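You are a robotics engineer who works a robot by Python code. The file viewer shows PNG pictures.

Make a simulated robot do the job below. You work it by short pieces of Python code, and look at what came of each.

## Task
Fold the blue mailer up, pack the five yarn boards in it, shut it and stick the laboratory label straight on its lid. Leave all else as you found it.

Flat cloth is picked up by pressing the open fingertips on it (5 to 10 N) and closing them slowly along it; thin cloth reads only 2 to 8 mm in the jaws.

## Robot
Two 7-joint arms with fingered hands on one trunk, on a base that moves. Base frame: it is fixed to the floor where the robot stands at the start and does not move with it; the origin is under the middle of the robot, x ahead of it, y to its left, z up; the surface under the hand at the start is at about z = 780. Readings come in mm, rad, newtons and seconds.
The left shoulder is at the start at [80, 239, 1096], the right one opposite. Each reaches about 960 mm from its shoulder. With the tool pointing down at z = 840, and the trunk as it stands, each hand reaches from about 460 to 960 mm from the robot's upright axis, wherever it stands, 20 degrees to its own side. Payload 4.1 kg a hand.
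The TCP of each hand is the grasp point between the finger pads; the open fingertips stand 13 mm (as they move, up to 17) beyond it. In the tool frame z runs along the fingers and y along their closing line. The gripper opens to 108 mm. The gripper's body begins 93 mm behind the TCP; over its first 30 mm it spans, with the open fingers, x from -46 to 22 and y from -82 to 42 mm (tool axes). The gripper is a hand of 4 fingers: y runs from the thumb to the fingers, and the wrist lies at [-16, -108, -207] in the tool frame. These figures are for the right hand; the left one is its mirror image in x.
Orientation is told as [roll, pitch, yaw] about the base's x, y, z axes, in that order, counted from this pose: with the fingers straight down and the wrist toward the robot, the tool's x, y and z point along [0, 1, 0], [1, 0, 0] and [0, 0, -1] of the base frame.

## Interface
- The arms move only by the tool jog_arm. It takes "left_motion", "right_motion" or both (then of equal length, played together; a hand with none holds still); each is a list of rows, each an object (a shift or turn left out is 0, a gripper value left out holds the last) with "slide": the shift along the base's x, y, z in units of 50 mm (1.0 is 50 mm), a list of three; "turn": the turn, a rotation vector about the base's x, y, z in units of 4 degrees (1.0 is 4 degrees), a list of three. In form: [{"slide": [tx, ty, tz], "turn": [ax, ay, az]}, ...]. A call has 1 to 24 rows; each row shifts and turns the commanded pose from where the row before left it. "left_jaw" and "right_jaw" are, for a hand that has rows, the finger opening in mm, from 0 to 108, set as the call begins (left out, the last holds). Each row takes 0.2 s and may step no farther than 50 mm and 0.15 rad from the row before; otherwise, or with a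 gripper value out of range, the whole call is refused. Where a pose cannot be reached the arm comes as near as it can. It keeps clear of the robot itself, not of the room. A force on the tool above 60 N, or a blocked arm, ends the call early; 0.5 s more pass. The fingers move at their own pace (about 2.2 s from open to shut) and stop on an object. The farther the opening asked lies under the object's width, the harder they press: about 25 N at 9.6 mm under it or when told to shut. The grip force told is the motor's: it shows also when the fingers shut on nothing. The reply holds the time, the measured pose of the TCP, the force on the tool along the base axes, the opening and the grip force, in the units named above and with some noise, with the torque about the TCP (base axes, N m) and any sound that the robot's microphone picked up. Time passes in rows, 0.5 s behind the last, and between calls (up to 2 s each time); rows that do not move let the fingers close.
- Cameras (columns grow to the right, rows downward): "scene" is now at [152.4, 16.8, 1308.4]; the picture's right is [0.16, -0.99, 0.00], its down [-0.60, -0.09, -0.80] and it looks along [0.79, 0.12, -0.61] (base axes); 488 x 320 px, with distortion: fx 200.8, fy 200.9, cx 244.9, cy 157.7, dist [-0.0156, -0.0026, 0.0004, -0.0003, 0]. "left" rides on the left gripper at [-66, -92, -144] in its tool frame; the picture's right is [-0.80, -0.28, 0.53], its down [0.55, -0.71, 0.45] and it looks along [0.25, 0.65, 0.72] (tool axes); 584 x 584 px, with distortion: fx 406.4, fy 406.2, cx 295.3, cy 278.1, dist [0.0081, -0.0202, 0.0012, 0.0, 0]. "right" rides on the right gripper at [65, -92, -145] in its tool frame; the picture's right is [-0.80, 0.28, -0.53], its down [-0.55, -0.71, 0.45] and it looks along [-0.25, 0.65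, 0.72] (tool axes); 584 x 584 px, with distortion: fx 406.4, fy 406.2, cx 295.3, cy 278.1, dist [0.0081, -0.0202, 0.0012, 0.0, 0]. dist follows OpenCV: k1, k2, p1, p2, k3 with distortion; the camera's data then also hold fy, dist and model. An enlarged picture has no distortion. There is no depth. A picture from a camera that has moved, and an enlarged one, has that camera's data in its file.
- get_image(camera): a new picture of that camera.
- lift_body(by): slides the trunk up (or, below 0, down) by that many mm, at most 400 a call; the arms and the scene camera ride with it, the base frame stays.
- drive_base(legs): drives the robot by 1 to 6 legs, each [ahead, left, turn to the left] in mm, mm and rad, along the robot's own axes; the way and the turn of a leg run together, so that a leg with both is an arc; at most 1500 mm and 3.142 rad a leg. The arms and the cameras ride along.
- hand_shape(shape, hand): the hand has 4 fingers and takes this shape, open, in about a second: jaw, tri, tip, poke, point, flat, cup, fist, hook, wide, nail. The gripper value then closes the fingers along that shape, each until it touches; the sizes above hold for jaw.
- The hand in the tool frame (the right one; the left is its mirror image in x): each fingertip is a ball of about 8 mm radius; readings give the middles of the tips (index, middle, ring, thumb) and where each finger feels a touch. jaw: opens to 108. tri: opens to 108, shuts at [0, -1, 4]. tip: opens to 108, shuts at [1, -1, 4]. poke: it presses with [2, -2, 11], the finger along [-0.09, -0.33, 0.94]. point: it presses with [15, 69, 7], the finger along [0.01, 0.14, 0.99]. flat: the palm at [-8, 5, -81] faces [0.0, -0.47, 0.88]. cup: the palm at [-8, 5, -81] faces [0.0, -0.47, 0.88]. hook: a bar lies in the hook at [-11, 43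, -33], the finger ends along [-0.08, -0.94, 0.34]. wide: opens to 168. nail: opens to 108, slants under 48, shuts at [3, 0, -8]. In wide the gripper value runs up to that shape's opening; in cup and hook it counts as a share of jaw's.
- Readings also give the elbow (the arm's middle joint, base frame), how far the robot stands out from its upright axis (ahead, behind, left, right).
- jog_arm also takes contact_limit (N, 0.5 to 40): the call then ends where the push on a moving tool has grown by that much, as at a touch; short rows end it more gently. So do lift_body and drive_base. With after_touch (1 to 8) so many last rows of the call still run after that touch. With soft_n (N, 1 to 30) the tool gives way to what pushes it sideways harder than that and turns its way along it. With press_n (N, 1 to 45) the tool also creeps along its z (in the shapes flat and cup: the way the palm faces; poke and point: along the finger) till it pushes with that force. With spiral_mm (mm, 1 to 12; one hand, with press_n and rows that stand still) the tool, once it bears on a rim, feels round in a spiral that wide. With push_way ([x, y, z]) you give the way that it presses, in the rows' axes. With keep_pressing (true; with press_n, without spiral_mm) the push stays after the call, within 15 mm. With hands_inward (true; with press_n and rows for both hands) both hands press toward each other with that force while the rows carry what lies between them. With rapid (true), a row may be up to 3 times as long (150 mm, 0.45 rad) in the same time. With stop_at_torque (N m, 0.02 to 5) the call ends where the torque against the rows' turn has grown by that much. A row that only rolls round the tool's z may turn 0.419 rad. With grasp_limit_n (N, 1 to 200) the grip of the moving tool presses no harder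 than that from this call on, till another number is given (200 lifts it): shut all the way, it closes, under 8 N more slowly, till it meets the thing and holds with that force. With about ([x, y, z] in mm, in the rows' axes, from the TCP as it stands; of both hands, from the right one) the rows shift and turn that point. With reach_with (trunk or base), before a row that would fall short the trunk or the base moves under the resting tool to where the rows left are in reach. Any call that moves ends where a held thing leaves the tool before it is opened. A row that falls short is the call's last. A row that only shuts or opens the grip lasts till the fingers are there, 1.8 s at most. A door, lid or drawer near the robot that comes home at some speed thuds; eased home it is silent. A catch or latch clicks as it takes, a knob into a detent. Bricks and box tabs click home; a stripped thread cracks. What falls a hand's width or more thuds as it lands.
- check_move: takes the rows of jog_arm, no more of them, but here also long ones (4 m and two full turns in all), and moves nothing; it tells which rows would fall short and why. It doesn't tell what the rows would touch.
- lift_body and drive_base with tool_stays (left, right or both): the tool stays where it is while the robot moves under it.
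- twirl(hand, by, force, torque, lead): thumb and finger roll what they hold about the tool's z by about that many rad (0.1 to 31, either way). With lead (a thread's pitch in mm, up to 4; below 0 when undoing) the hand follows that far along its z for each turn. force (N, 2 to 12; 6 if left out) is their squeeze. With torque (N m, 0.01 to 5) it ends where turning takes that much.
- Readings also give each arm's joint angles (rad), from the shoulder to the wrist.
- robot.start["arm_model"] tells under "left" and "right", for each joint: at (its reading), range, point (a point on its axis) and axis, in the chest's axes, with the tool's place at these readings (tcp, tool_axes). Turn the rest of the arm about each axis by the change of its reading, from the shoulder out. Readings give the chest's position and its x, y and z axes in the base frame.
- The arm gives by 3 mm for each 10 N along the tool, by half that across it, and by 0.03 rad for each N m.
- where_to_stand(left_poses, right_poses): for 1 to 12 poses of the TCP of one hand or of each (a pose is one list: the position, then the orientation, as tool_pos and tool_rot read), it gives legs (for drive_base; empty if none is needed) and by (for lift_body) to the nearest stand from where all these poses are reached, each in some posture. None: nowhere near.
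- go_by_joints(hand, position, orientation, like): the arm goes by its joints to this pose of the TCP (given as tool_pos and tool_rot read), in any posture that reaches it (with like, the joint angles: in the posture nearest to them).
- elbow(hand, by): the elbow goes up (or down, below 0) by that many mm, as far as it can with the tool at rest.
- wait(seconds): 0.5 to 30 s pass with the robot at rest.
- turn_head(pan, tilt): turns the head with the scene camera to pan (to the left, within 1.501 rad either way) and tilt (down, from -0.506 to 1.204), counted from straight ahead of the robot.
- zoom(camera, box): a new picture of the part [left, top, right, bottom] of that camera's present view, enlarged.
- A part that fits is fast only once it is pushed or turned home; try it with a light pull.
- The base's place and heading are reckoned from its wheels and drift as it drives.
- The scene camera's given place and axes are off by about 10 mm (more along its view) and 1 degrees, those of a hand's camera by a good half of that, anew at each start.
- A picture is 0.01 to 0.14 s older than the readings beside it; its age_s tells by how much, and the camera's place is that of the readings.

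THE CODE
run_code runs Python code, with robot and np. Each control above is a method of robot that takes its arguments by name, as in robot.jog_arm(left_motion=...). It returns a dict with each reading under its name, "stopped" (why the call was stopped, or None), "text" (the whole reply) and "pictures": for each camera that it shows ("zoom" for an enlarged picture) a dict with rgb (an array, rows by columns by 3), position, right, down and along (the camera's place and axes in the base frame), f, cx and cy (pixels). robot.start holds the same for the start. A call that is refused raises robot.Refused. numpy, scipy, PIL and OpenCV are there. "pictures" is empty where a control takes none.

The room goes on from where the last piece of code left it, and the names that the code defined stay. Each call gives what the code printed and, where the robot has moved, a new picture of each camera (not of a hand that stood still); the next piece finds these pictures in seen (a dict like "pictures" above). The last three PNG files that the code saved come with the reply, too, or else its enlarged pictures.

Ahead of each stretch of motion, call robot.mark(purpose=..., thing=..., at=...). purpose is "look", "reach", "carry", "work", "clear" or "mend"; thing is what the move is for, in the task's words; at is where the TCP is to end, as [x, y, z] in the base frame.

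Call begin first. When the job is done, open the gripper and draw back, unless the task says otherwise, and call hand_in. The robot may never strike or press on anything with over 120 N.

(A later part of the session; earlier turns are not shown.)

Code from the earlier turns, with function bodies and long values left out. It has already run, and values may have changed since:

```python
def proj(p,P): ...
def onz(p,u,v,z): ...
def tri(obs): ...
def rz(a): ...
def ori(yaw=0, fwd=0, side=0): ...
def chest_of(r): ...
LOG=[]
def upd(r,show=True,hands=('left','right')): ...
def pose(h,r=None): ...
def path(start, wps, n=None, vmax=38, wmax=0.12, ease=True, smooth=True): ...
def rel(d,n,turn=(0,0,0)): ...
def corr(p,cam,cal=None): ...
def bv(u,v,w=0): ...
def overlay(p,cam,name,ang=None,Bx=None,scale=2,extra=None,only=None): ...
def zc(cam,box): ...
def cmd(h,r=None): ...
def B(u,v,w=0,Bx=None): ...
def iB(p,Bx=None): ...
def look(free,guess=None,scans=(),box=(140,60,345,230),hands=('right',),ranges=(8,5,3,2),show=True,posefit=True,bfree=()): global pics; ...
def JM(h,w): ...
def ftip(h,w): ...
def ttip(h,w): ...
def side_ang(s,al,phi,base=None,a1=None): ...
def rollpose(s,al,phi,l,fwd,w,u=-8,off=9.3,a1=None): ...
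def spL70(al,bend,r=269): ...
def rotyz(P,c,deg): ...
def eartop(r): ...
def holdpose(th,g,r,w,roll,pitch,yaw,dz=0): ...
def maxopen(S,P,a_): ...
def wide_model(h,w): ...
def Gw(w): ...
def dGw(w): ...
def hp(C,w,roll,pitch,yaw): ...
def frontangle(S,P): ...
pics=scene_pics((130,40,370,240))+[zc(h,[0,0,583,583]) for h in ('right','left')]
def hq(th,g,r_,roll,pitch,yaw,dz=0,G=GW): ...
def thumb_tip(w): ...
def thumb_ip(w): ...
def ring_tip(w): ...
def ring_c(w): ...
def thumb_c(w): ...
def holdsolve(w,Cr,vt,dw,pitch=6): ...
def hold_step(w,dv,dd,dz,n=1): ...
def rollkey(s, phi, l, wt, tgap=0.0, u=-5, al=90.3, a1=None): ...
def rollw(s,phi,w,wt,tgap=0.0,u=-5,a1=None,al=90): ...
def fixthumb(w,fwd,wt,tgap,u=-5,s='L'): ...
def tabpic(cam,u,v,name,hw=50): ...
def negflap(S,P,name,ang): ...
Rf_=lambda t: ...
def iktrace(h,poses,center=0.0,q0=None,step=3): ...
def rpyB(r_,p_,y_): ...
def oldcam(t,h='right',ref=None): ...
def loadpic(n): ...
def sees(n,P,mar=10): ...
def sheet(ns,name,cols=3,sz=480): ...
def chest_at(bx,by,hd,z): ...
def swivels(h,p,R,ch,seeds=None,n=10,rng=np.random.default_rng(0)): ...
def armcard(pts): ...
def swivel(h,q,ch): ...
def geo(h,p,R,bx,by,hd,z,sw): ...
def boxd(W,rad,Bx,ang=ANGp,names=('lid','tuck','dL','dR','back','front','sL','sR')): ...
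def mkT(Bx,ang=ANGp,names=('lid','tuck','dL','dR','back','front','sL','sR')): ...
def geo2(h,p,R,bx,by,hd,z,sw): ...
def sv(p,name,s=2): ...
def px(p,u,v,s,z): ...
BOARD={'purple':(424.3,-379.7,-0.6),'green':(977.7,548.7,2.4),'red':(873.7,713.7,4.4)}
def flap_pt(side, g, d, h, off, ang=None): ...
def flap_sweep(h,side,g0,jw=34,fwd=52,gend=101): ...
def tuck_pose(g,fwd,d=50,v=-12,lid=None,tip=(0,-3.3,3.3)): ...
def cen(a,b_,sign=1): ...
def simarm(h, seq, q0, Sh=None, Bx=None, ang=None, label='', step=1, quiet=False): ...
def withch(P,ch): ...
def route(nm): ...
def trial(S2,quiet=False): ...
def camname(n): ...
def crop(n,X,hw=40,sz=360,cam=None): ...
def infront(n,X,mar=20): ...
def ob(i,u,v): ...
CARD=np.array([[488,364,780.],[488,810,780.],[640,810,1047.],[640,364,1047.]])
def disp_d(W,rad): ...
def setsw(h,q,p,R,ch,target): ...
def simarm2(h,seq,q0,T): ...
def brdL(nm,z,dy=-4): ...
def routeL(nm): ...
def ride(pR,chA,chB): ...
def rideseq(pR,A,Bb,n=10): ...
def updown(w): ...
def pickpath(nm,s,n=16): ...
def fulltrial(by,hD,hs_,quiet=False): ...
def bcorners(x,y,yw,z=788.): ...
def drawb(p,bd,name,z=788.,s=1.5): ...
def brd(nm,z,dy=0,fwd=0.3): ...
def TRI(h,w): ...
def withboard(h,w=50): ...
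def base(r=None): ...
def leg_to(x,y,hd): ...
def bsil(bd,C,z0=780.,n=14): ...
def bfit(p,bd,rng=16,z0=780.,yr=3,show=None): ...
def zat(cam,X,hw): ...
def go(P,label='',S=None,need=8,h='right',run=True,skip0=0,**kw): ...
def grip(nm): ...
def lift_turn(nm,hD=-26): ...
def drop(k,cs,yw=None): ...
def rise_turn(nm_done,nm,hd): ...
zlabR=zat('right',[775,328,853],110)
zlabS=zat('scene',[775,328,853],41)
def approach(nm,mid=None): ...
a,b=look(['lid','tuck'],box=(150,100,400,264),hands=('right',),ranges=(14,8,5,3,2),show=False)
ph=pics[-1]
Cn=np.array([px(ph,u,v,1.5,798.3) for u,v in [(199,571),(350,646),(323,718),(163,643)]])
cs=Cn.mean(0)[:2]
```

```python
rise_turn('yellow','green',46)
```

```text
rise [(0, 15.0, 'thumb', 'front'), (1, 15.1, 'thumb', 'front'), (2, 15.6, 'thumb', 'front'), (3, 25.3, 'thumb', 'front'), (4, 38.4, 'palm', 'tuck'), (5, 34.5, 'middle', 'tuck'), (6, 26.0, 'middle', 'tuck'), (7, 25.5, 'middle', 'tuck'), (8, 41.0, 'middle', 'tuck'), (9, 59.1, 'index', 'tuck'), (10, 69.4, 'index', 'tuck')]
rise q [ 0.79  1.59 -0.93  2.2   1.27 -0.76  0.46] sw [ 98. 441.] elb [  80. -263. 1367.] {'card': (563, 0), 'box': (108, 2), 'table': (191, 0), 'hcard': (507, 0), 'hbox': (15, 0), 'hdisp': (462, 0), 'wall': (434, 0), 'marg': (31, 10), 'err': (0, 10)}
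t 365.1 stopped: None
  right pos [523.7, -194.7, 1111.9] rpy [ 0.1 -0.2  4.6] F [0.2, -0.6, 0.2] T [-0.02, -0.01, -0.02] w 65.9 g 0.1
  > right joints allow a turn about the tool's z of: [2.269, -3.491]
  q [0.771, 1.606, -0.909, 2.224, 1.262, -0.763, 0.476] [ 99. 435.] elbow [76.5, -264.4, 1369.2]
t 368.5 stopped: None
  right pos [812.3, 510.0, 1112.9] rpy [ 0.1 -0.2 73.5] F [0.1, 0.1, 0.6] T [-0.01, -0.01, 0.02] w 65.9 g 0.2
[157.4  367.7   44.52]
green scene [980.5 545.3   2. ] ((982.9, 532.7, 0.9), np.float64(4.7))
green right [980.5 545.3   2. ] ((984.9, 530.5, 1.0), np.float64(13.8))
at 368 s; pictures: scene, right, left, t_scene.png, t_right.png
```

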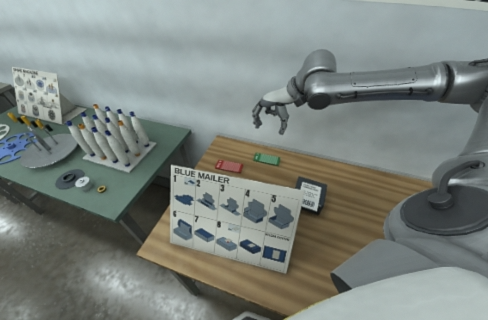

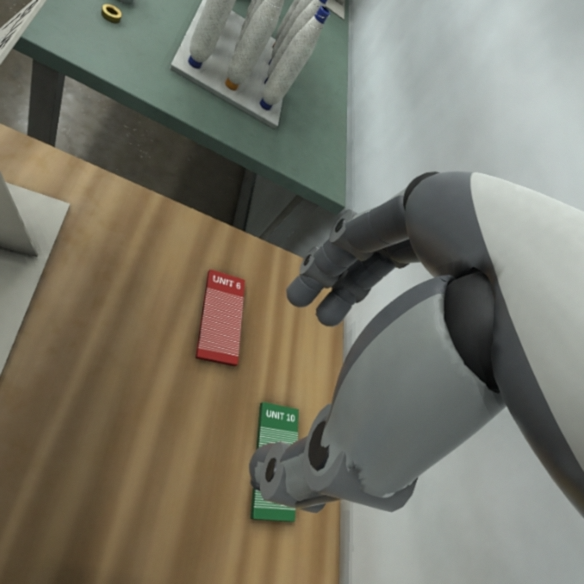

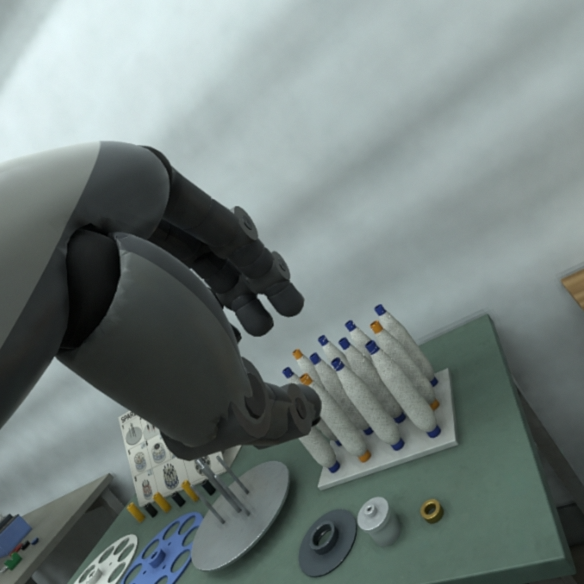

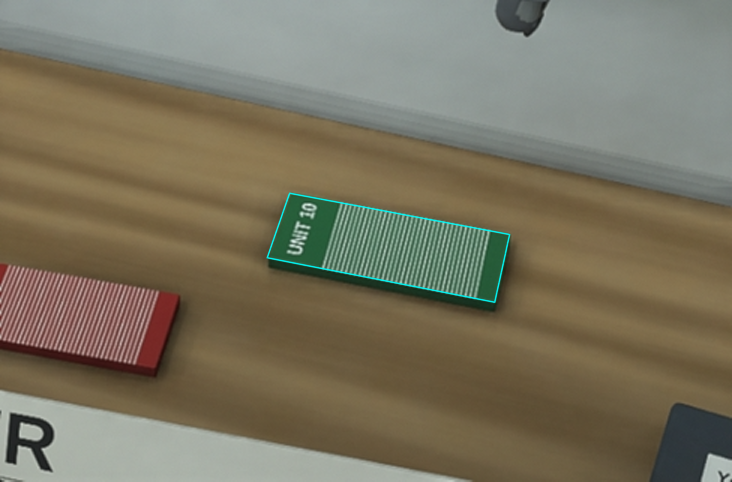

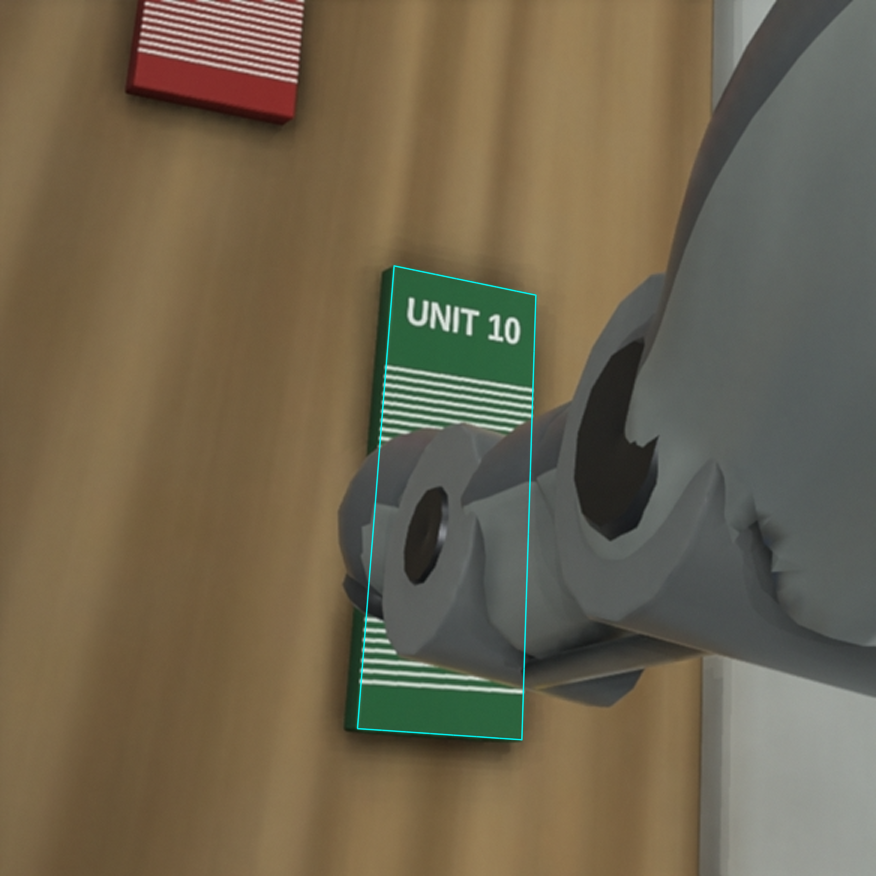

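```python
CARD0=CARD.copy()
def driftcard(dh):
    global CARD
    b0=np.array([*base()[:2],0]); CARD=(CARD0-b0)@rz(dh).T+b0
driftcard(-1.3)
BOARD['green']=(984.5,531.0,1.0)
s=cmd('right'); g=brd('green',822,fwd=0.5); P=path(s,[(g[0]+[-18,-4,85],g[1]),g],vmax=45)+[brd('green',791)]
go(P,'green',run=False)
ps=corr(seen['scene'],'scene'); print(proj(ps,CARD).round(0))
```

```text
green q [ 0.65  0.8  -1.08  1.16  0.39 -0.99  1.62] sw [ 78. 649.] elb [ 704.  247. 1123.] {'card': (74, 16), 'box': (260, 10), 'table': (169, 16), 'hcard': (172, 0), 'hbox': (537, 0), 'hdisp': (128, 16), 'wall': (28, 16), 'marg': (31, 0), 'err': (0, 16)}
[[287. 275.]
 [169. 235.]
 [172. 158.]
 [310. 191.]]
at 368 s; pictures: scene
```

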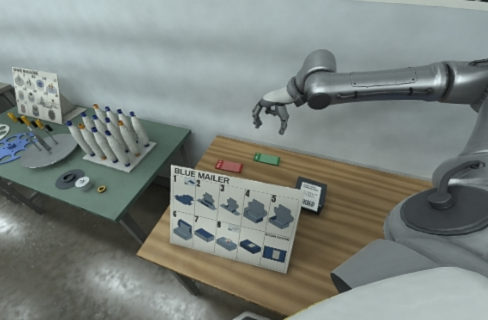

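```python
approach('green'); grip('green')
```

```text
green q [ 0.66  0.86 -1.06  1.26  0.41 -1.05  1.61] sw [ 78. 633.] elb [ 713.  234. 1138.] {'card': (92, 15), 'box': (260, 10), 'table': (200, 15), 'hcard': (172, 0), 'hbox': (537, 0), 'hdisp': (144, 15), 'wall': (28, 15), 'marg': (31, 0), 'err': (0, 15)}
t 372.2 stopped: None
  right pos [984.6, 529.1, 822.1] rpy [-0.1 -0.4  0.9] F [-0.3, -0.1, 1.0] T [0.01, 0.0, 0.02] w 65.9 g 0.0
  > right joints allow a turn about the tool's z of: [1.222, -0.873]
  q [0.641, 0.86, -1.035, 1.281, 0.4, -1.063, 1.609] [ 78. 630.] elbow [708.8, 227.4, 1134.0]
(984.9, 532.5, 1.0) 11.0
t 373.5 stopped: None
  right pos [984.2, 533.1, 791.8] rpy [ 0.2 -0.3  0.9] F [0.3, 0.7, 2.3] T [-0.01, 0.11, -0.07] w 65.9 g 0.1
  > right_touch: [-, -, -, [-1.3, -46.1, 11.9]]
  > right joints allow a turn about the tool's z of: [1.047, -0.873]
t 373.9 stopped: None
  right pos [984.7, 532.3, 792.9] rpy [ 0.1 -0.3  0.9] F [-0.5, -0.3, 5.8] T [-0.05, 0.03, -0.04] w 65.9 g 0.0
  > right_touch: [-, [-12.4, 40.0, 12.6], -, [-0.6, -47.3, 12.4]]
  > right joints allow a turn about the tool's z of: [1.047, -0.873]
t 375.0 stopped: None
  right pos [984.5, 532.5, 793.2] rpy [ 0.1 -0.3  0.9] F [-0.4, -1.2, 6.8] T [0.0, 0.17, -0.01] w 50.9 g 8.7
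  > left_mean force: [-0.03, -0.21, 0.17]
  > right_mean force: [-0.95, -0.54, 7.13]
  > right_touch: [[12.0, 27.2, 8.3], [-9.9, 25.3, 5.1], -, [-3.1, -35.9, 8.3]]
  > right joints allow a turn about the tool's z of: [1.047, -0.873]
[[1014.0, 543.6, 790.2], [1014.1, 524.6, 789.1], [976.5, 504.6, 855.2], [947.5, 527.7, 789.4]] [[10.6, 29.7, 3.2], [-8.4, 29.4, 4.2], [-27.7, -8.1, -62.1], [-4.2, -37.1, 3.6]]
at 375 s; pictures: scene, right, t1.png
```

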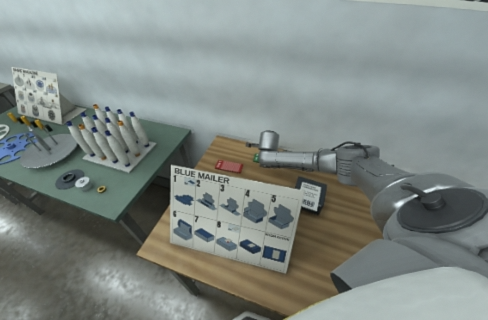

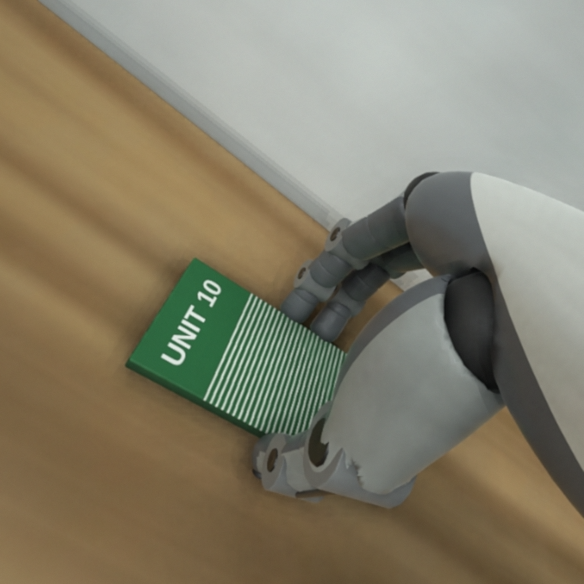

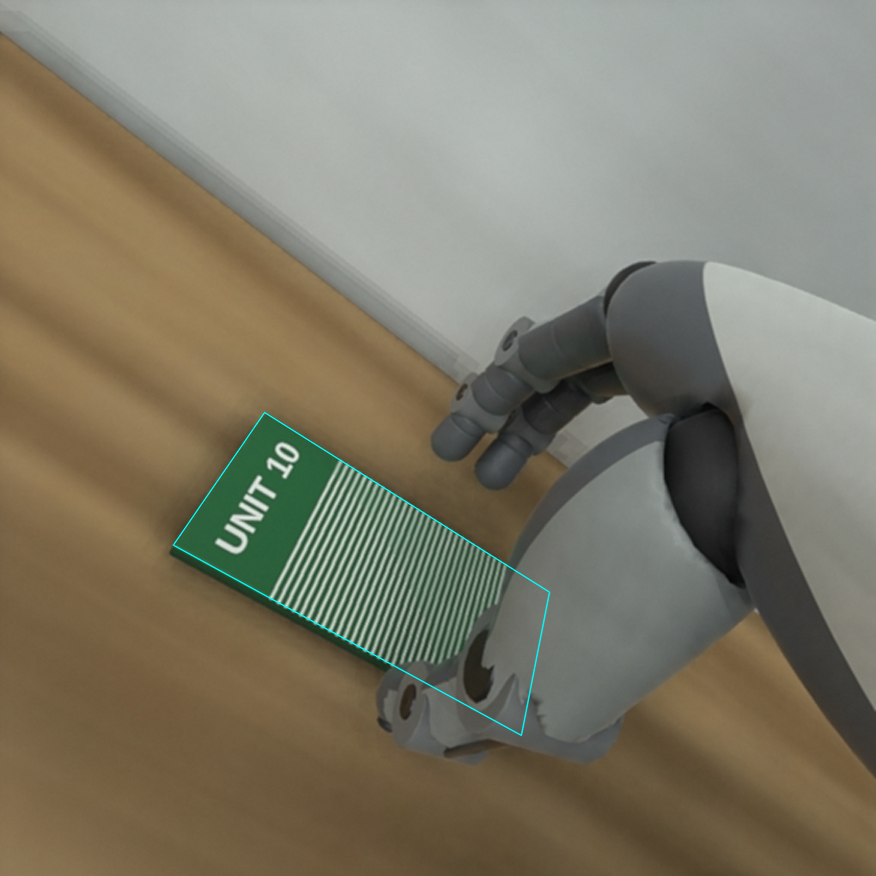

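```python
lift_turn('green',hD=-26)
a,b=look(['lid','tuck'],box=(150,100,400,264),hands=('right',),ranges=(14,8,5,3,2),show=False)
ph=pics[-1]; overlay(robot.zoom(camera='right',box=[0,0,583,583])['pictures']['zoom'],'right','z3.png',ang=a,Bx=b,scale=1.5,only=('floor','front','rL','rR'))
```

```text
t 376.1 stopped: None
  right pos [983.0, 531.4, 809.5] rpy [ 0.  -0.5  0.9] F [-0.7, 0.1, -0.4] T [0.01, -0.03, -0.01] w 48.7 g 9.6
  > right_touch: [[9.2, 23.7, 4.1], [-10.1, 23.3, 3.7], -, [-3.0, -30.9, 4.0]]
  > right joints allow a turn about the tool's z of: [1.047, -0.873]
[[9.2, 29.3, 3.9], [-10.6, 30.4, 3.2], [-26.8, -5.5, -70.9], [-4.2, -37.1, 3.6]]
lift [(0, 37.8, 'board', 'table'), (1, 131.8, 'board', 'table'), (2, 173.8, 'cam', 'card'), (3, 184.5, 'cam', 'card'), (4, 155.5, 'board', 'card'), (5, 125.6, 'board', 'card'), (6, 113.1, 'board', 'card')]
lift q [ 0.8   1.54 -0.91  2.19  1.27 -0.8   0.44] sw [ 96. 444.] elb [ 725.   83. 1356.] {'card': (94, 0), 'box': (259, 1), 'table': (209, 0), 'hcard': (113, 17), 'hbox': (546, 8), 'hdisp': (111, 1), 'wall': (35, 0), 'marg': (32, 17), 'err': (0, 17)}
t 380.2 stopped: None
  right pos [811.7, 529.0, 1112.1] rpy [ 0.4 -0.6 75.7] F [-0.4, 0.2, 0.0] T [0.01, 0.06, -0.01] w 48.5 g 8.5
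  > right_touch: [[9.8, 23.8, 3.8], [-9.3, 24.0, 4.1], -, [-3.1, -30.5, 4.5]]
  > right joints allow a turn about the tool's z of: [2.269, -3.491]
  q [0.806, 1.548, -0.918, 2.19, 1.281, -0.78, 0.429] [ 96. 445.] elbow [722.2, 81.0, 1357.2]
t 384.4 stopped: None
  right pos [533.4, -191.6, 1112.0] rpy [-0.1 -0.5  6. ] F [-0.1, 0.4, -0.1] T [-0.02, 0.07, 0.0] w 48.5 g 8.9
  > right_touch: [[9.6, 23.5, 3.6], [-8.5, 23.8, 4.1], -, [-2.7, -30.9, 3.9]]
[155.1  367.5  -25.15]
fit c [ 585.2 -206.7] yaw 4.82 {} {'lid': 6.9, 'tuck': 50.8} inl floor:21/93 tuck:70/106 beR:7/19 sR:40/70 iR:42/97 dR:12/17 front:54/69 back:3/3 feR:2/12 feL:27/92 beL:3/39 sL:67/84 iL:3/9 lid:0/2 dL:19/38
at 384 s; pictures: scene, right, left, z3.png
```

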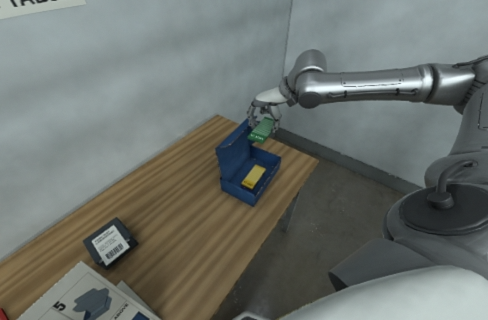

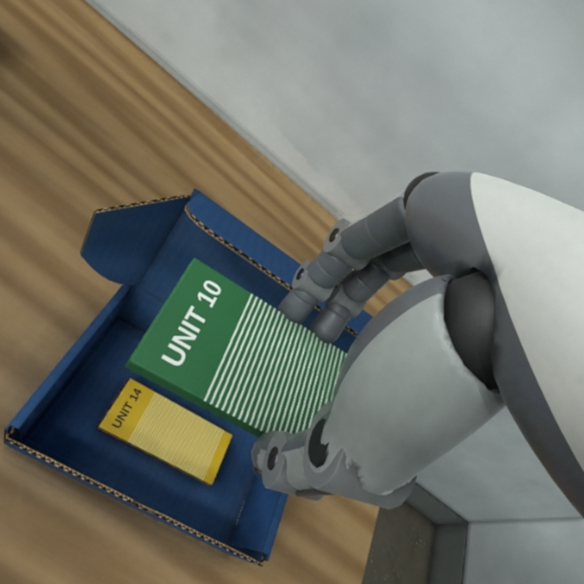

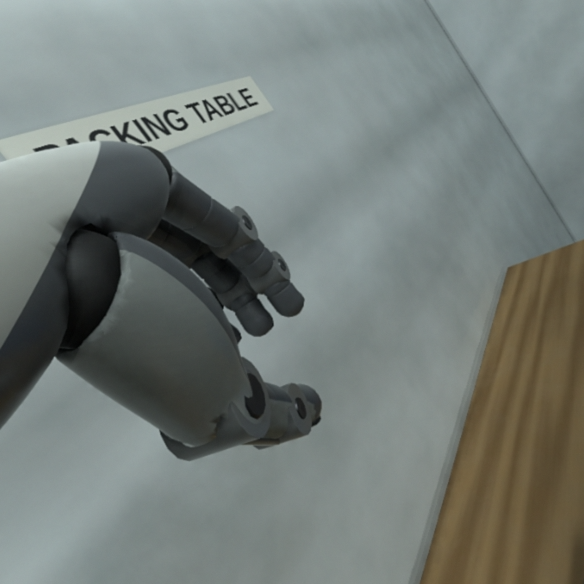

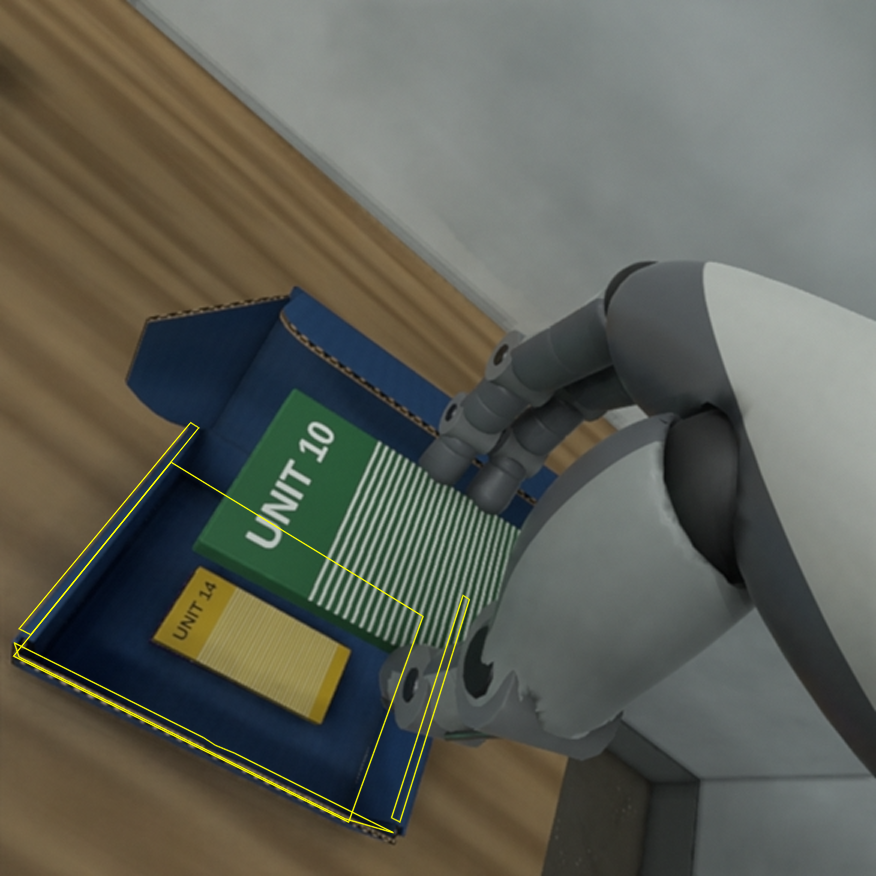

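```python
BOX=b; ANG=dict(a,lid=4,tuck=60)
Cn=np.array([px(ph,u,v,1.5,806.3) for u,v in [(199,567),(350,649),(320,724),(155,640)]]); cs=Cn.mean(0)[:2]; print(Cn.round(1).tolist(),cs,iB([*cs,790]))
r=drop(3,cs+bv(1,0)[:2])
```

```text
[[593.0, -143.4, 806.3], [606.9, -272.1, 806.3], [551.5, -278.3, 806.3], [538.6, -150.5, 806.3]] [ 572.5  -211.08] [-13.06  -3.31   7.7 ]
drop [(0, 56.2, 'middle', 'tuck'), (1, 37.2, 'middle', 'tuck'), (2, 26.2, 'middle', 'tuck'), (3, 27.1, 'middle', 'tuck'), (4, 39.6, 'middle', 'tuck'), (5, 42.4, 'palm', 'tuck'), (6, 40.9, 'thumb', 'front'), (7, 26.5, 'thumb', 'front'), (8, 18.9, 'thumb', 'front'), (9, 19.6, 'thumb', 'front'), (10, 18.8, 'thumb', 'front')]
drop q [ 0.56  1.04 -1.1   1.62  0.84 -0.49  0.37] sw [ 90. 578.] elb [ 156. -229. 1166.] {'card': (558, 11), 'box': (107, 9), 'table': (197, 11), 'hcard': (490, 0), 'hbox': (18, 11), 'hdisp': (430, 9), 'wall': (438, 9), 'marg': (34, 0), 'err': (0, 11)}
t 387.3 stopped: None
  right pos [576.9, -211.7, 821.4] rpy [-0.2 -0.5  4.9] F [-1.3, 1.0, 7.4] T [0.02, 0.05, -0.01] w 49.3 g 9.5
  > right_touch: [[9.8, 24.1, 3.5], [-9.7, 24.2, 3.7], -, [-2.7, -31.3, 2.8]]
  > right joints allow a turn about the tool's z of: [3.491, -0.175]
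  q [0.557, 1.047, -1.093, 1.63, 0.84, -0.497, 0.367] [ 90. 576.] elbow [152.7, -229.1, 1165.7]
at 387 s; pictures: scene, right
```

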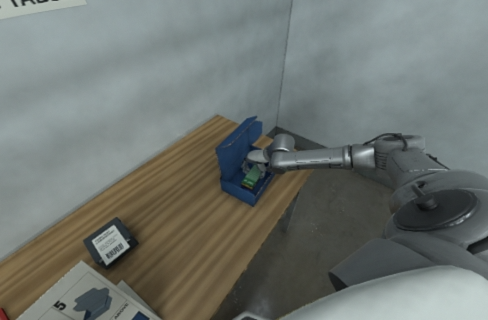

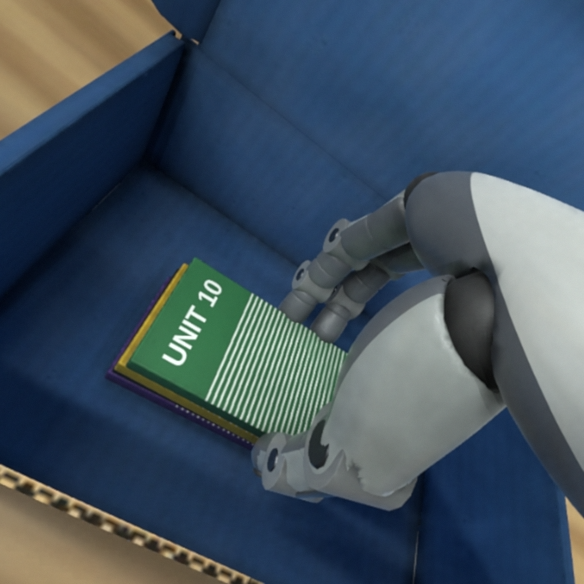

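```python
BOARD['red']=(884.0,693.0,2.5)
rise_turn('green','red',64)
```

```text
rise [(0, 16.0, 'thumb', 'front'), (1, 16.1, 'thumb', 'front'), (2, 16.9, 'thumb', 'front'), (3, 29.2, 'thumb', 'front'), (4, 34.0, 'palm', 'tuck'), (5, 33.4, 'middle', 'tuck'), (6, 25.2, 'middle', 'tuck'), (7, 26.2, 'middle', 'tuck'), (8, 41.5, 'middle', 'tuck'), (9, 59.2, 'middle', 'tuck'), (10, 69.4, 'index', 'tuck')]
rise q [ 0.8   1.56 -0.92  2.19  1.27 -0.78  0.45] sw [ 97. 445.] elb [  78. -262. 1361.] {'card': (559, 0), 'box': (106, 2), 'table': (200, 0), 'hcard': (503, 1), 'hbox': (16, 0), 'hdisp': (468, 1), 'wall': (435, 0), 'marg': (32, 10), 'err': (0, 10)}
t 390.0 stopped: None
  right pos [521.8, -196.6, 1113.8] rpy [-0.1 -0.4  4.8] F [0.5, 0.0, -0.7] T [-0.03, 0.01, -0.01] w 65.7 g 0.1
  > right joints allow a turn about the tool's z of: [2.269, -3.491]
  q [0.775, 1.58, -0.904, 2.215, 1.262, -0.777, 0.457] [ 97. 438.] elbow [75.5, -263.3, 1365.7]
t 394.2 stopped: None
  right pos [741.8, 698.5, 1111.8] rpy [ 0.  -0.3 91.3] F [-0.3, 0.6, -0.5] T [0.03, 0.0, 0.0] w 65.7 g 0.1
[153.6  367.4   61.02]
red scene [884.  693.    2.5] ((887.4, 690.3, 2.3), np.float64(11.1))
red right [884.  693.    2.5] ((887.4, 690.1, 2.3), np.float64(8.4))
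at 394 s; pictures: scene, right, left, t_scene.png, t_right.png
```

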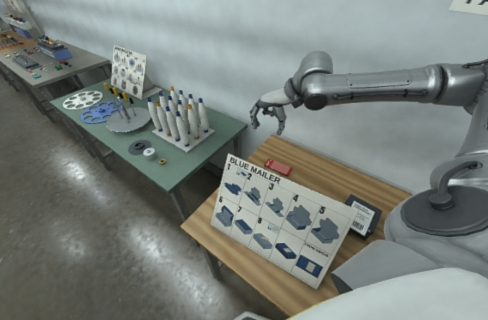

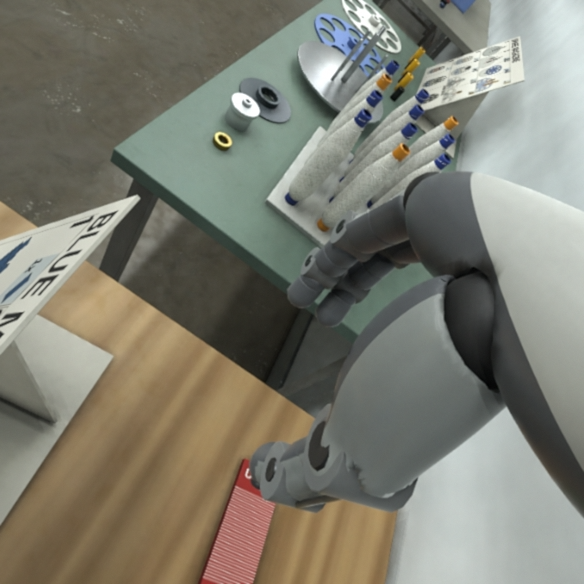

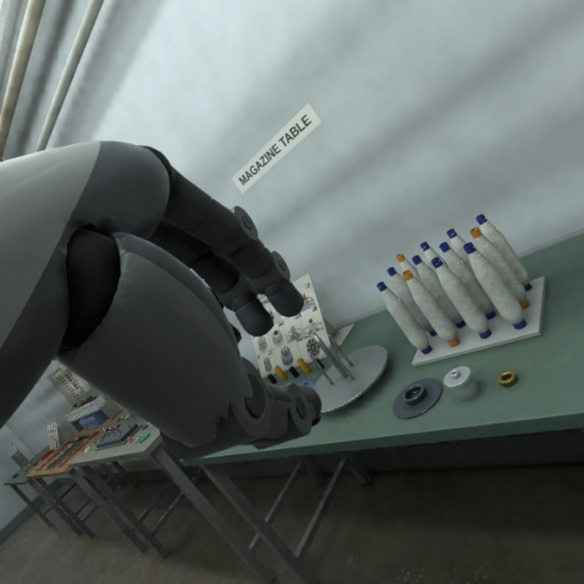

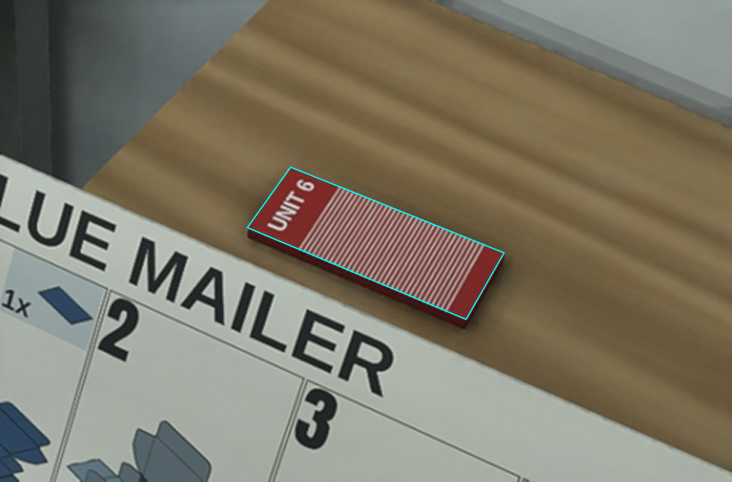

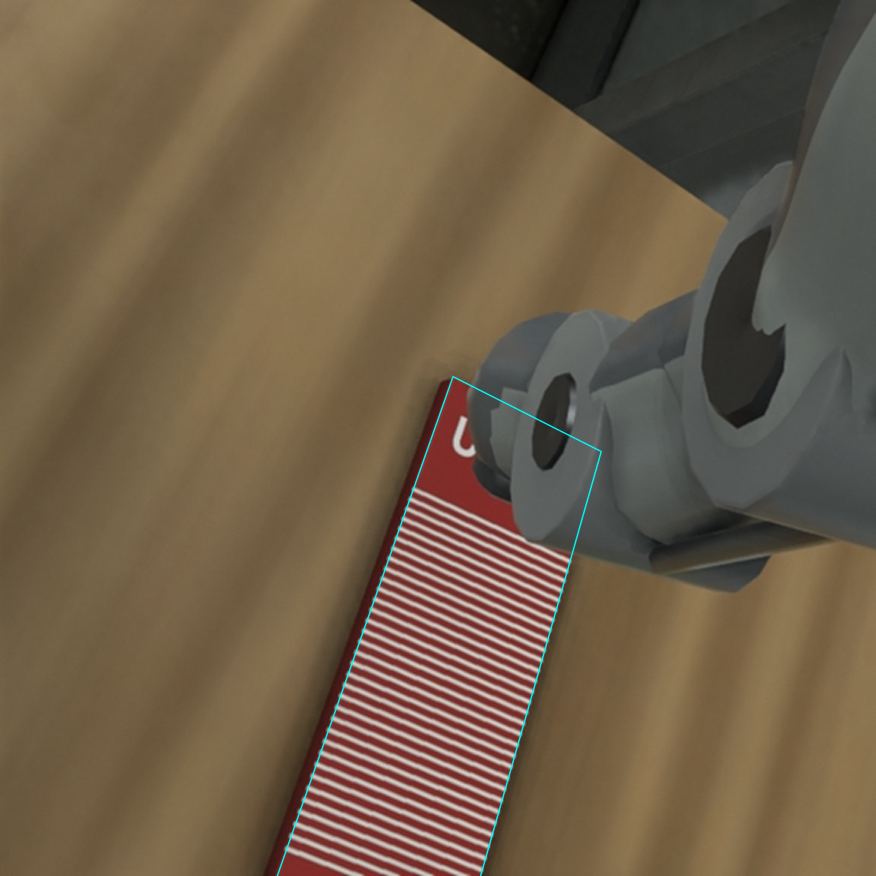

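```python
BOARD['red']=(887.4,690.2,2.3)
ps=corr(seen['scene'],'scene'); pr_=corr(seen['right'],'right')
Xtl,res=tri([(ps,228.5,153.5),(pr_,140,196)]); print('top left',Xtl.round(0),np.round(res,1)); print('top right',onz(ps,357.5,208.5,1045).round(0))
driftcard(-2.0); print(CARD.round(0))
s=cmd('right'); g=brd('red',822,fwd=0.5); P=path(s,[(g[0]+[-12,-4,85],g[1]),g],vmax=45)+[brd('red',791)]
go(P,'red',run=False)
```

```text
top left [ 627.  779. 1045.] [0.8 0.8]
top right [ 644.  365. 1045.]
[[ 488.  352.  780.]
 [ 503.  798.  780.]
 [ 655.  793. 1047.]
 [ 640.  347. 1047.]]
red q [ 0.55  0.89 -1.07  1.38  0.36 -1.22  1.91] sw [ 81. 611.] elb [ 726.  360. 1127.] {'card': (55, 19), 'box': (372, 19), 'table': (169, 19), 'hcard': (81, 16), 'hbox': (663, 7), 'hdisp': (190, 19), 'wall': (125, 19), 'marg': (31, 0), 'err': (0, 19)}
at 394 s; pictures: scene
```

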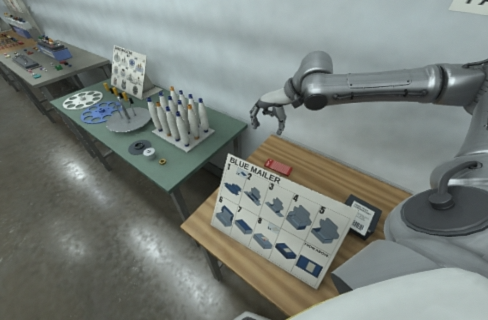

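```python
approach('red'); grip('red')
```

```text
red q [ 0.56  0.94 -1.05  1.47  0.39 -1.28  1.9 ] sw [ 82. 594.] elb [ 736.  352. 1142.] {'card': (70, 18), 'box': (372, 17), 'table': (200, 18), 'hcard': (78, 16), 'hbox': (661, 8), 'hdisp': (208, 18), 'wall': (125, 18), 'marg': (30, 1), 'err': (0, 18)}
t 398.5 stopped: None
  right pos [885.4, 685.8, 822.1] rpy [-0.2 -0.4  2.2] F [-0.4, -0.1, 1.3] T [-0.01, -0.05, 0.01] w 65.7 g 0.1
  > right joints allow a turn about the tool's z of: [1.571, -2.443]
  q [0.545, 0.956, -1.035, 1.492, 0.389, -1.286, 1.901] [ 82. 589.] elbow [736.1, 344.4, 1142.5]
(887.8, 690.7, 2.3) 11.1
t 400.0 stopped: None
  right pos [889.1, 693.9, 792.9] rpy [ 0.1 -0.5  2.3] F [0.0, -1.7, 3.0] T [-0.04, 0.16, 0.06] w 65.6 g 0.0
  > right_touch: [-, -, -, [0.4, -46.2, 12.2]]
  > right joints allow a turn about the tool's z of: [1.222, -2.269]
t 401.1 stopped: None
  right pos [888.5, 694.1, 792.8] rpy [ 0.2 -0.4  2.3] F [-1.7, -0.6, 5.2] T [-0.02, 0.26, 0.01] w 50.2 g 9.1
  > left_mean force: [0.03, 0.17, -0.09]
  > right_mean force: [-0.88, -0.58, 4.81]
  > right_touch: [[10.5, 26.3, 4.0], [-8.5, 25.4, 3.7], -, [-2.1, -33.6, 7.4]]
  > right joints allow a turn about the tool's z of: [1.222, -2.269]
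[[919.0, 705.7, 788.5], [921.0, 686.8, 788.7], [881.0, 666.8, 857.4], [853.4, 689.0, 790.1]] [[10.3, 30.9, 4.5], [-8.6, 32.1, 4.3], [-26.8, -8.2, -64.7], [-3.7, -35.3, 2.4]]
at 401 s; pictures: scene, right, t1.png
```

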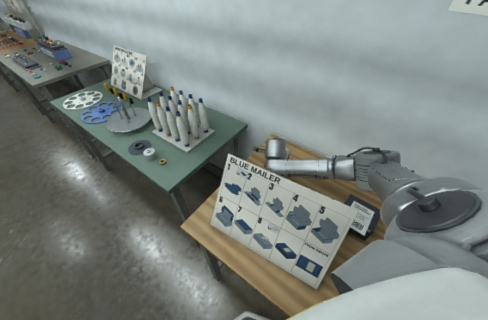

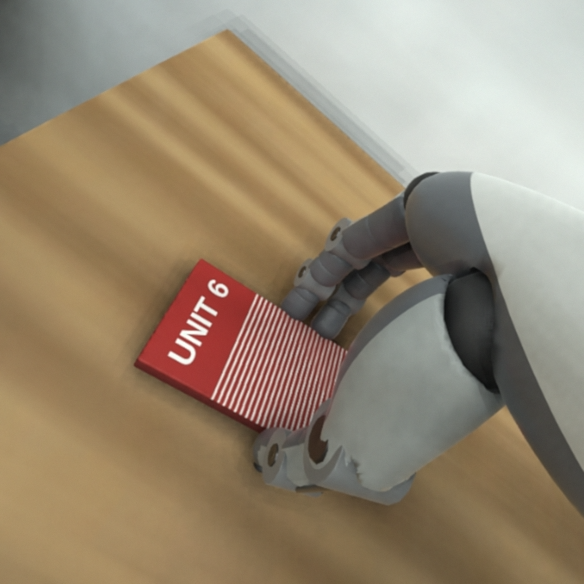

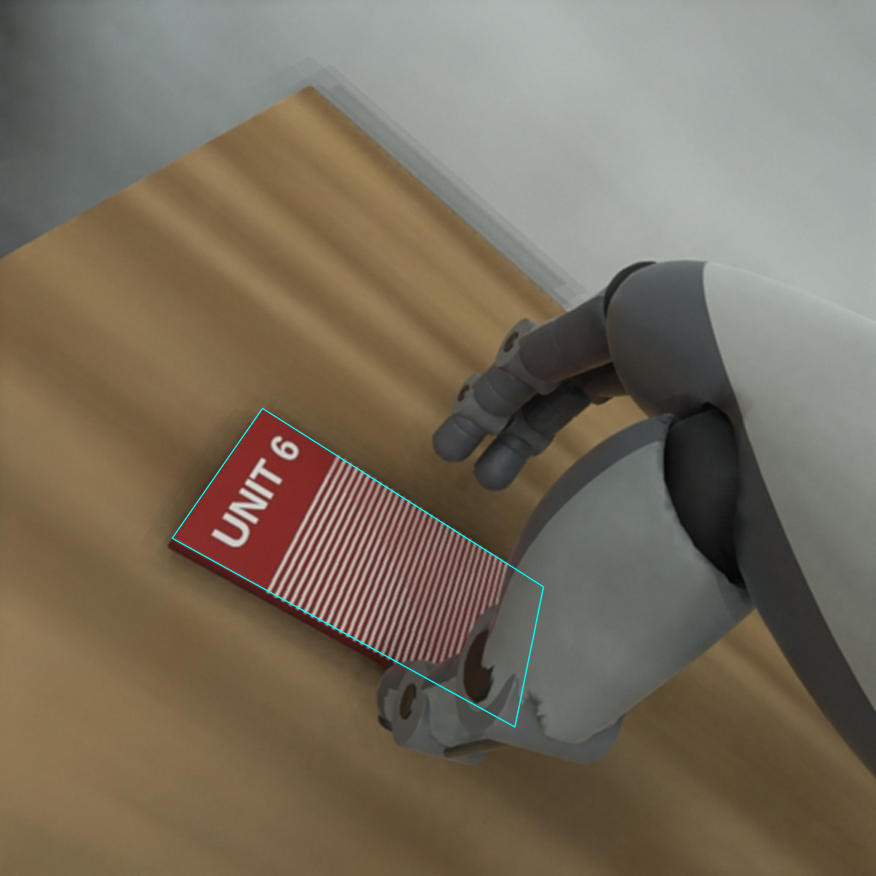

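```python
robot.mark(purpose='carry',thing='red yarn board',at=B(-3,0,46).tolist())
r=upd(robot.jog_arm(right_motion=rel([0,0,4],1)+rel([0,0,6],1)+rel([0,0,10],1)),hands=('right',))
t=r['right_touch']; assert all(isinstance(t[i],(list,tuple)) and t[i][2]<6.3 for i in (0,1,3)), 'marginal grip'
b0=base(); zc0=r['chest position'][2]; s=cmd('right')
c=(np.array([b0[0],b0[1],0])+rz(b0[2])@np.array([665,-330,1125.]),ori(b0[2]-25,0.4)); print(c[0].round(0))
P=path(s,[(s[0]+[-6,4,110],s[1]),(np.array([835,735,1050.]),ori(20,0.4)),c],vmax=40,wmax=0.11)
go(P,'lift',S=withboard('right'),run=False)
S3=(-58,-263,4.6); lg=leg_to(*S3); print(lg)
# the arc that the base will follow
def arc_states(lg,n=14):
    out=[]
    for t_ in np.linspace(1e-3,1,n):
        th=lg[2]*t_; V=np.array([[np.sin(th)/th,-(1-np.cos(th))/th],[(1-np.cos(th))/th,np.sin(th)/th]]); d=rz(b0[2])@np.r_[V@np.array(lg[:2])*t_,0]
        out.append(chest_at(b0[0]+d[0],b0[1]+d[1],b0[2]+np.degrees(th),zc0))
    return out
A=arc_states(lg); print([a_[0][:2].round().tolist() for a_ in A[::3]])
qc=simarm('right',withch(P,chest_of(r)),np.array(r['right_joint angles']),quiet=True)
simarm('right',[ride(c,A[0],a_)+(a_,) for a_ in A],qc,label='ride R',Sh=withboard('right'))
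simarm('left',[ride(pose('left'),A[0],a_)+(a_,) for a_ in A],np.array(r['left_joint angles']),label='ride L')
```

```text
t 402.2 stopped: None
  right pos [890.0, 691.6, 811.2] rpy [-0.1 -0.6  2.3] F [-0.4, 0.6, -0.5] T [0.0, 0.0, 0.01] w 49.3 g 9.5
  > right_touch: [[8.7, 25.6, 3.8], [-8.9, 26.2, 3.5], -, [-3.5, -29.2, 4.4]]
  > right joints allow a turn about the tool's z of: [1.396, -2.269]
[ 764.  789. 1125.]
lift q [ 0.91  1.13 -0.88  2.03  0.76 -1.57  1.44] sw [ 77. 474.] elb [ 779.  388. 1271.] {'card': (71, 0), 'box': (372, 0), 'table': (209, 0), 'hcard': (86, 0), 'hbox': (689, 0), 'hdisp': (212, 0), 'wall': (125, 0), 'marg': (43, 11), 'err': (0, 11)}
[-541.0246390213151, -432.43814536336583, -0.9847148544082608]
[[154.0, 367.0], [162.0, 208.0], [135.0, 51.0], [73.0, -96.0], [-21.0, -225.0]]
ride R q [ 0.92  1.11 -0.88  2.01  0.76 -1.57  1.43] sw [ 76. 480.] elb [ 303. -769. 1270.] {'card': (183, 0), 'box': (153, 7), 'table': (428, 0), 'hcard': (89, 0), 'hbox': (93, 11), 'hdisp': (258, 5), 'wall': (142, 5), 'marg': (44, 13), 'err': (0, 13)}
ride L q [-0.05  1.    0.42  2.25  1.51 -0.86 -0.18] sw [ 51. 430.] elb [ -23.  309. 1136.] {'card': (403, 13), 'box': (532, 13), 'table': (460, 13), 'hcard': (238, 11), 'hbox': (336, 13), 'hdisp': (422, 12), 'wall': (573, 12), 'marg': (26, 0), 'err': (0, 13)}
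at 402 s; pictures: scene, right
```

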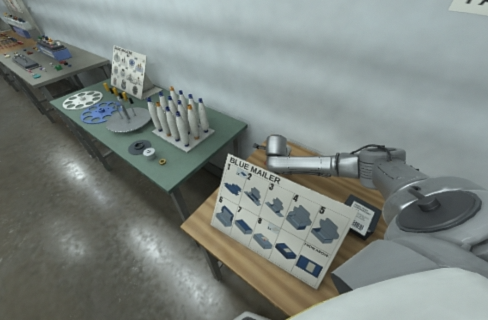

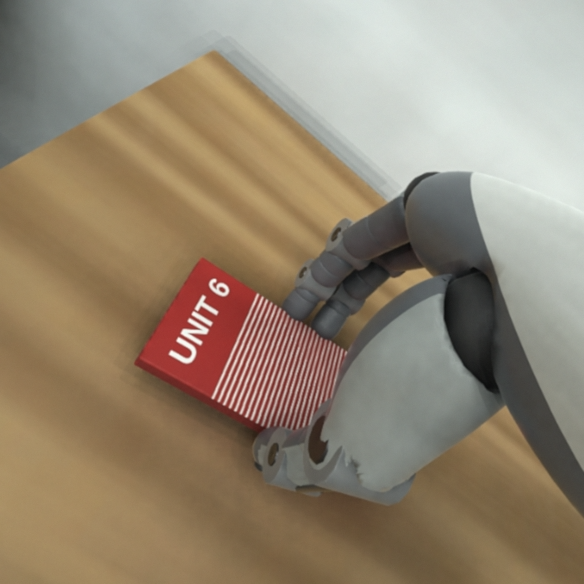

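```python
r=go(P,'lift',S=withboard('right')); assert r['stopped'] is None
lg=leg_to(*S3); r=upd(robot.drive_base(legs=[lg])); print(base())
upd(robot.turn_head(pan=0.0,tilt=0.8),show=False)
ps=corr(robot.get_image(camera='scene')['pictures']['scene'],'scene'); print(proj(ps,B(0,0,60)))
overlay(robot.zoom(camera='scene',box=[170,110,320,209])['pictures']['zoom'],'scene','z2.png')
```

```text
lift q [ 0.91  1.13 -0.88  2.03  0.76 -1.57  1.44] sw [ 77. 474.] elb [ 779.  388. 1271.] {'card': (71, 0), 'box': (372, 0), 'table': (209, 0), 'hcard': (86, 0), 'hbox': (689, 0), 'hdisp': (212, 0), 'wall': (125, 0), 'marg': (43, 11), 'err': (0, 11)}
t 405.1 stopped: None
  right pos [762.5, 792.0, 1124.1] rpy [ 0.2 -0.5 35.8] F [0.2, 0.5, -0.2] T [-0.04, -0.01, 0.06] w 49.3 g 9.0
  > right_touch: [[8.9, 26.4, 4.1], [-9.7, 26.3, 3.9], -, [-3.2, -28.7, 3.9]]
  > right joints allow a turn about the tool's z of: [1.571, -4.189]
  q [0.923, 1.14, -0.894, 2.051, 0.768, -1.567, 1.468] [ 78. 470.] elbow [779.2, 389.1, 1273.6]
t 409.6 stopped: None
  left pos [434.5, 189.3, 1217.9] rpy [  0.2 -39.9 -26.5] F [-0.3, -0.4, -0.4] T [-0.01, 0.06, 0.0] w 34.0 g 0.0
  right pos [656.9, -510.1, 1123.1] rpy [  0.1  -0.2 -17. ] F [-0.4, 0.1, -1.8] T [-0.02, 0.0, -0.01] w 49.1 g 9.2
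  > right_touch: [[8.7, 25.5, 4.1], [-8.9, 25.0, 3.7], -, [-2.7, -28.8, 3.5]]
  > cut short: leg 1
[ -47.6  -277.4     8.42]
[[251.96 186.02]]
at 411 s; pictures: scene, right, left, z2.png
```

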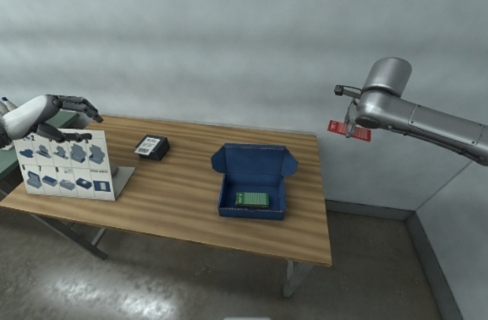

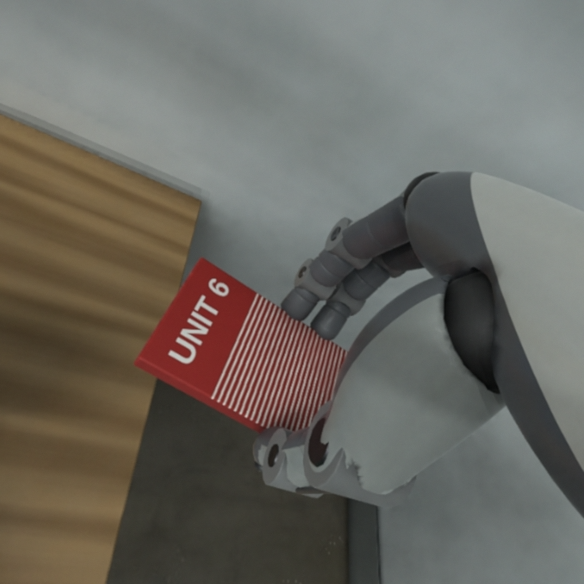

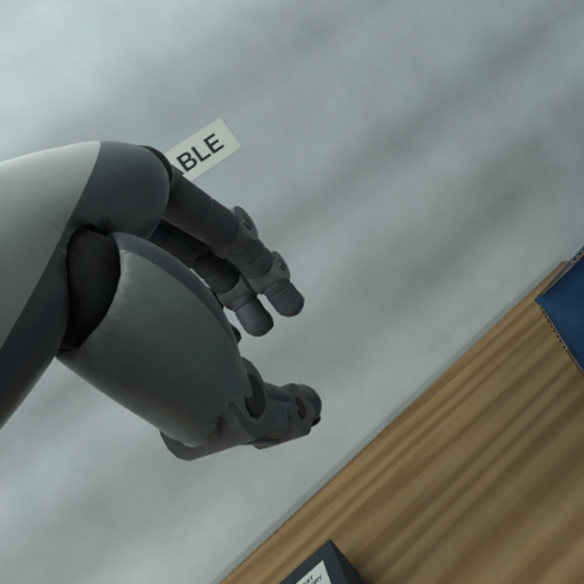

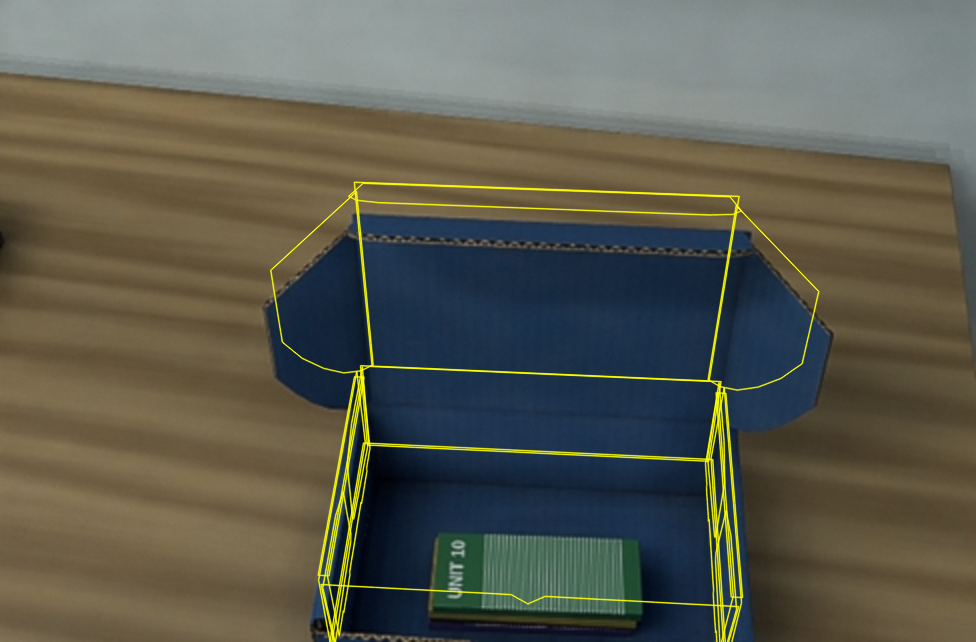

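```python
print(LOG[-2]['text'])
BOX=dict(BOX,c=BOX['c']+[-36,-10],yaw=5.0); ANG=dict(ANG,lid=4,tuck=59,dL=46,dR=46)
a,b=look(['lid','tuck','dL','dR'],box=(180,130,330,229),hands=(),ranges=(20,14,8,5,3,2))
```

```text
clock: 409.6
left_tool_pos: [434.5, 189.3, 1217.9]
left_tool_rot: [0.003, -0.697, -0.463]
left_ft_force: [-0.3, -0.4, -0.4]
left_ft_torque: [-0.01, 0.06, 0.0]
left_width: 34.0
left_grasp_force: 0.0
left_shape: jaw
left_fingertips: [[-8.5, 25.8, 5.6], [10.7, 24.8, 3.8], [27.0, 24.8, -0.3], [2.1, -24.7, 2.4]]
left_joint angles: [-0.063, 1.002, 0.447, 2.272, 1.511, -0.862, -0.171]
left_elbow: [-49.8, 293.1, 1136.0]
right_tool_pos: [656.9, -510.1, 1123.1]
right_tool_rot: [0.002, -0.004, -0.296]
right_ft_force: [-0.4, 0.1, -1.8]
right_ft_torque: [-0.02, 0.0, -0.01]
right_width: 49.1
right_grasp_force: 9.2
right_shape: tri
right_fingertips: [[9.3, 30.7, 3.7], [-8.8, 32.5, 4.0], [-27.4, -3.0, -70.7], [-3.7, -35.3, 2.4]]
right_touch: [[8.7, 25.5, 4.1], [-8.9, 25.0, 3.7], -, [-2.7, -28.8, 3.5]]
right_joint angles: [0.925, 1.14, -0.895, 2.049, 0.768, -1.567, 1.468]
right_elbow: [343.3, -769.4, 1273.2]
trunk travel left (down, up): [-837.0, 103.0]
robot x, y, heading: [-47.6, -277.4, 0.147]
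stands out: [727.0, 289.0, 651.0, 611.0]
chest position: [-43.7, -279.7, 1329.0]
chest axes: [[0.9896, 0.1437, -0.0033], [-0.1437, 0.9896, -0.0005], [0.0032, 0.001, 1.0]]
head pan, tilt: [-0.499, 0.799]
cut short: leg 1
fit c [ 552.1 -212.3] yaw 4.37 {} {'lid': 3.9, 'tuck': 58.7, 'dL': 45.7, 'dR': 45.6} inl floor:22/50 lid:2/8 tuck:100/124 feL:0/15 beL:3/43 sL:10/21 iL:91/129 dL:85/85 beR:4/9 sR:26/32 iR:69/107 dR:98/102 back:3/3 front:61/82 feR:0/3
at 411 s; pictures: z2.png
```

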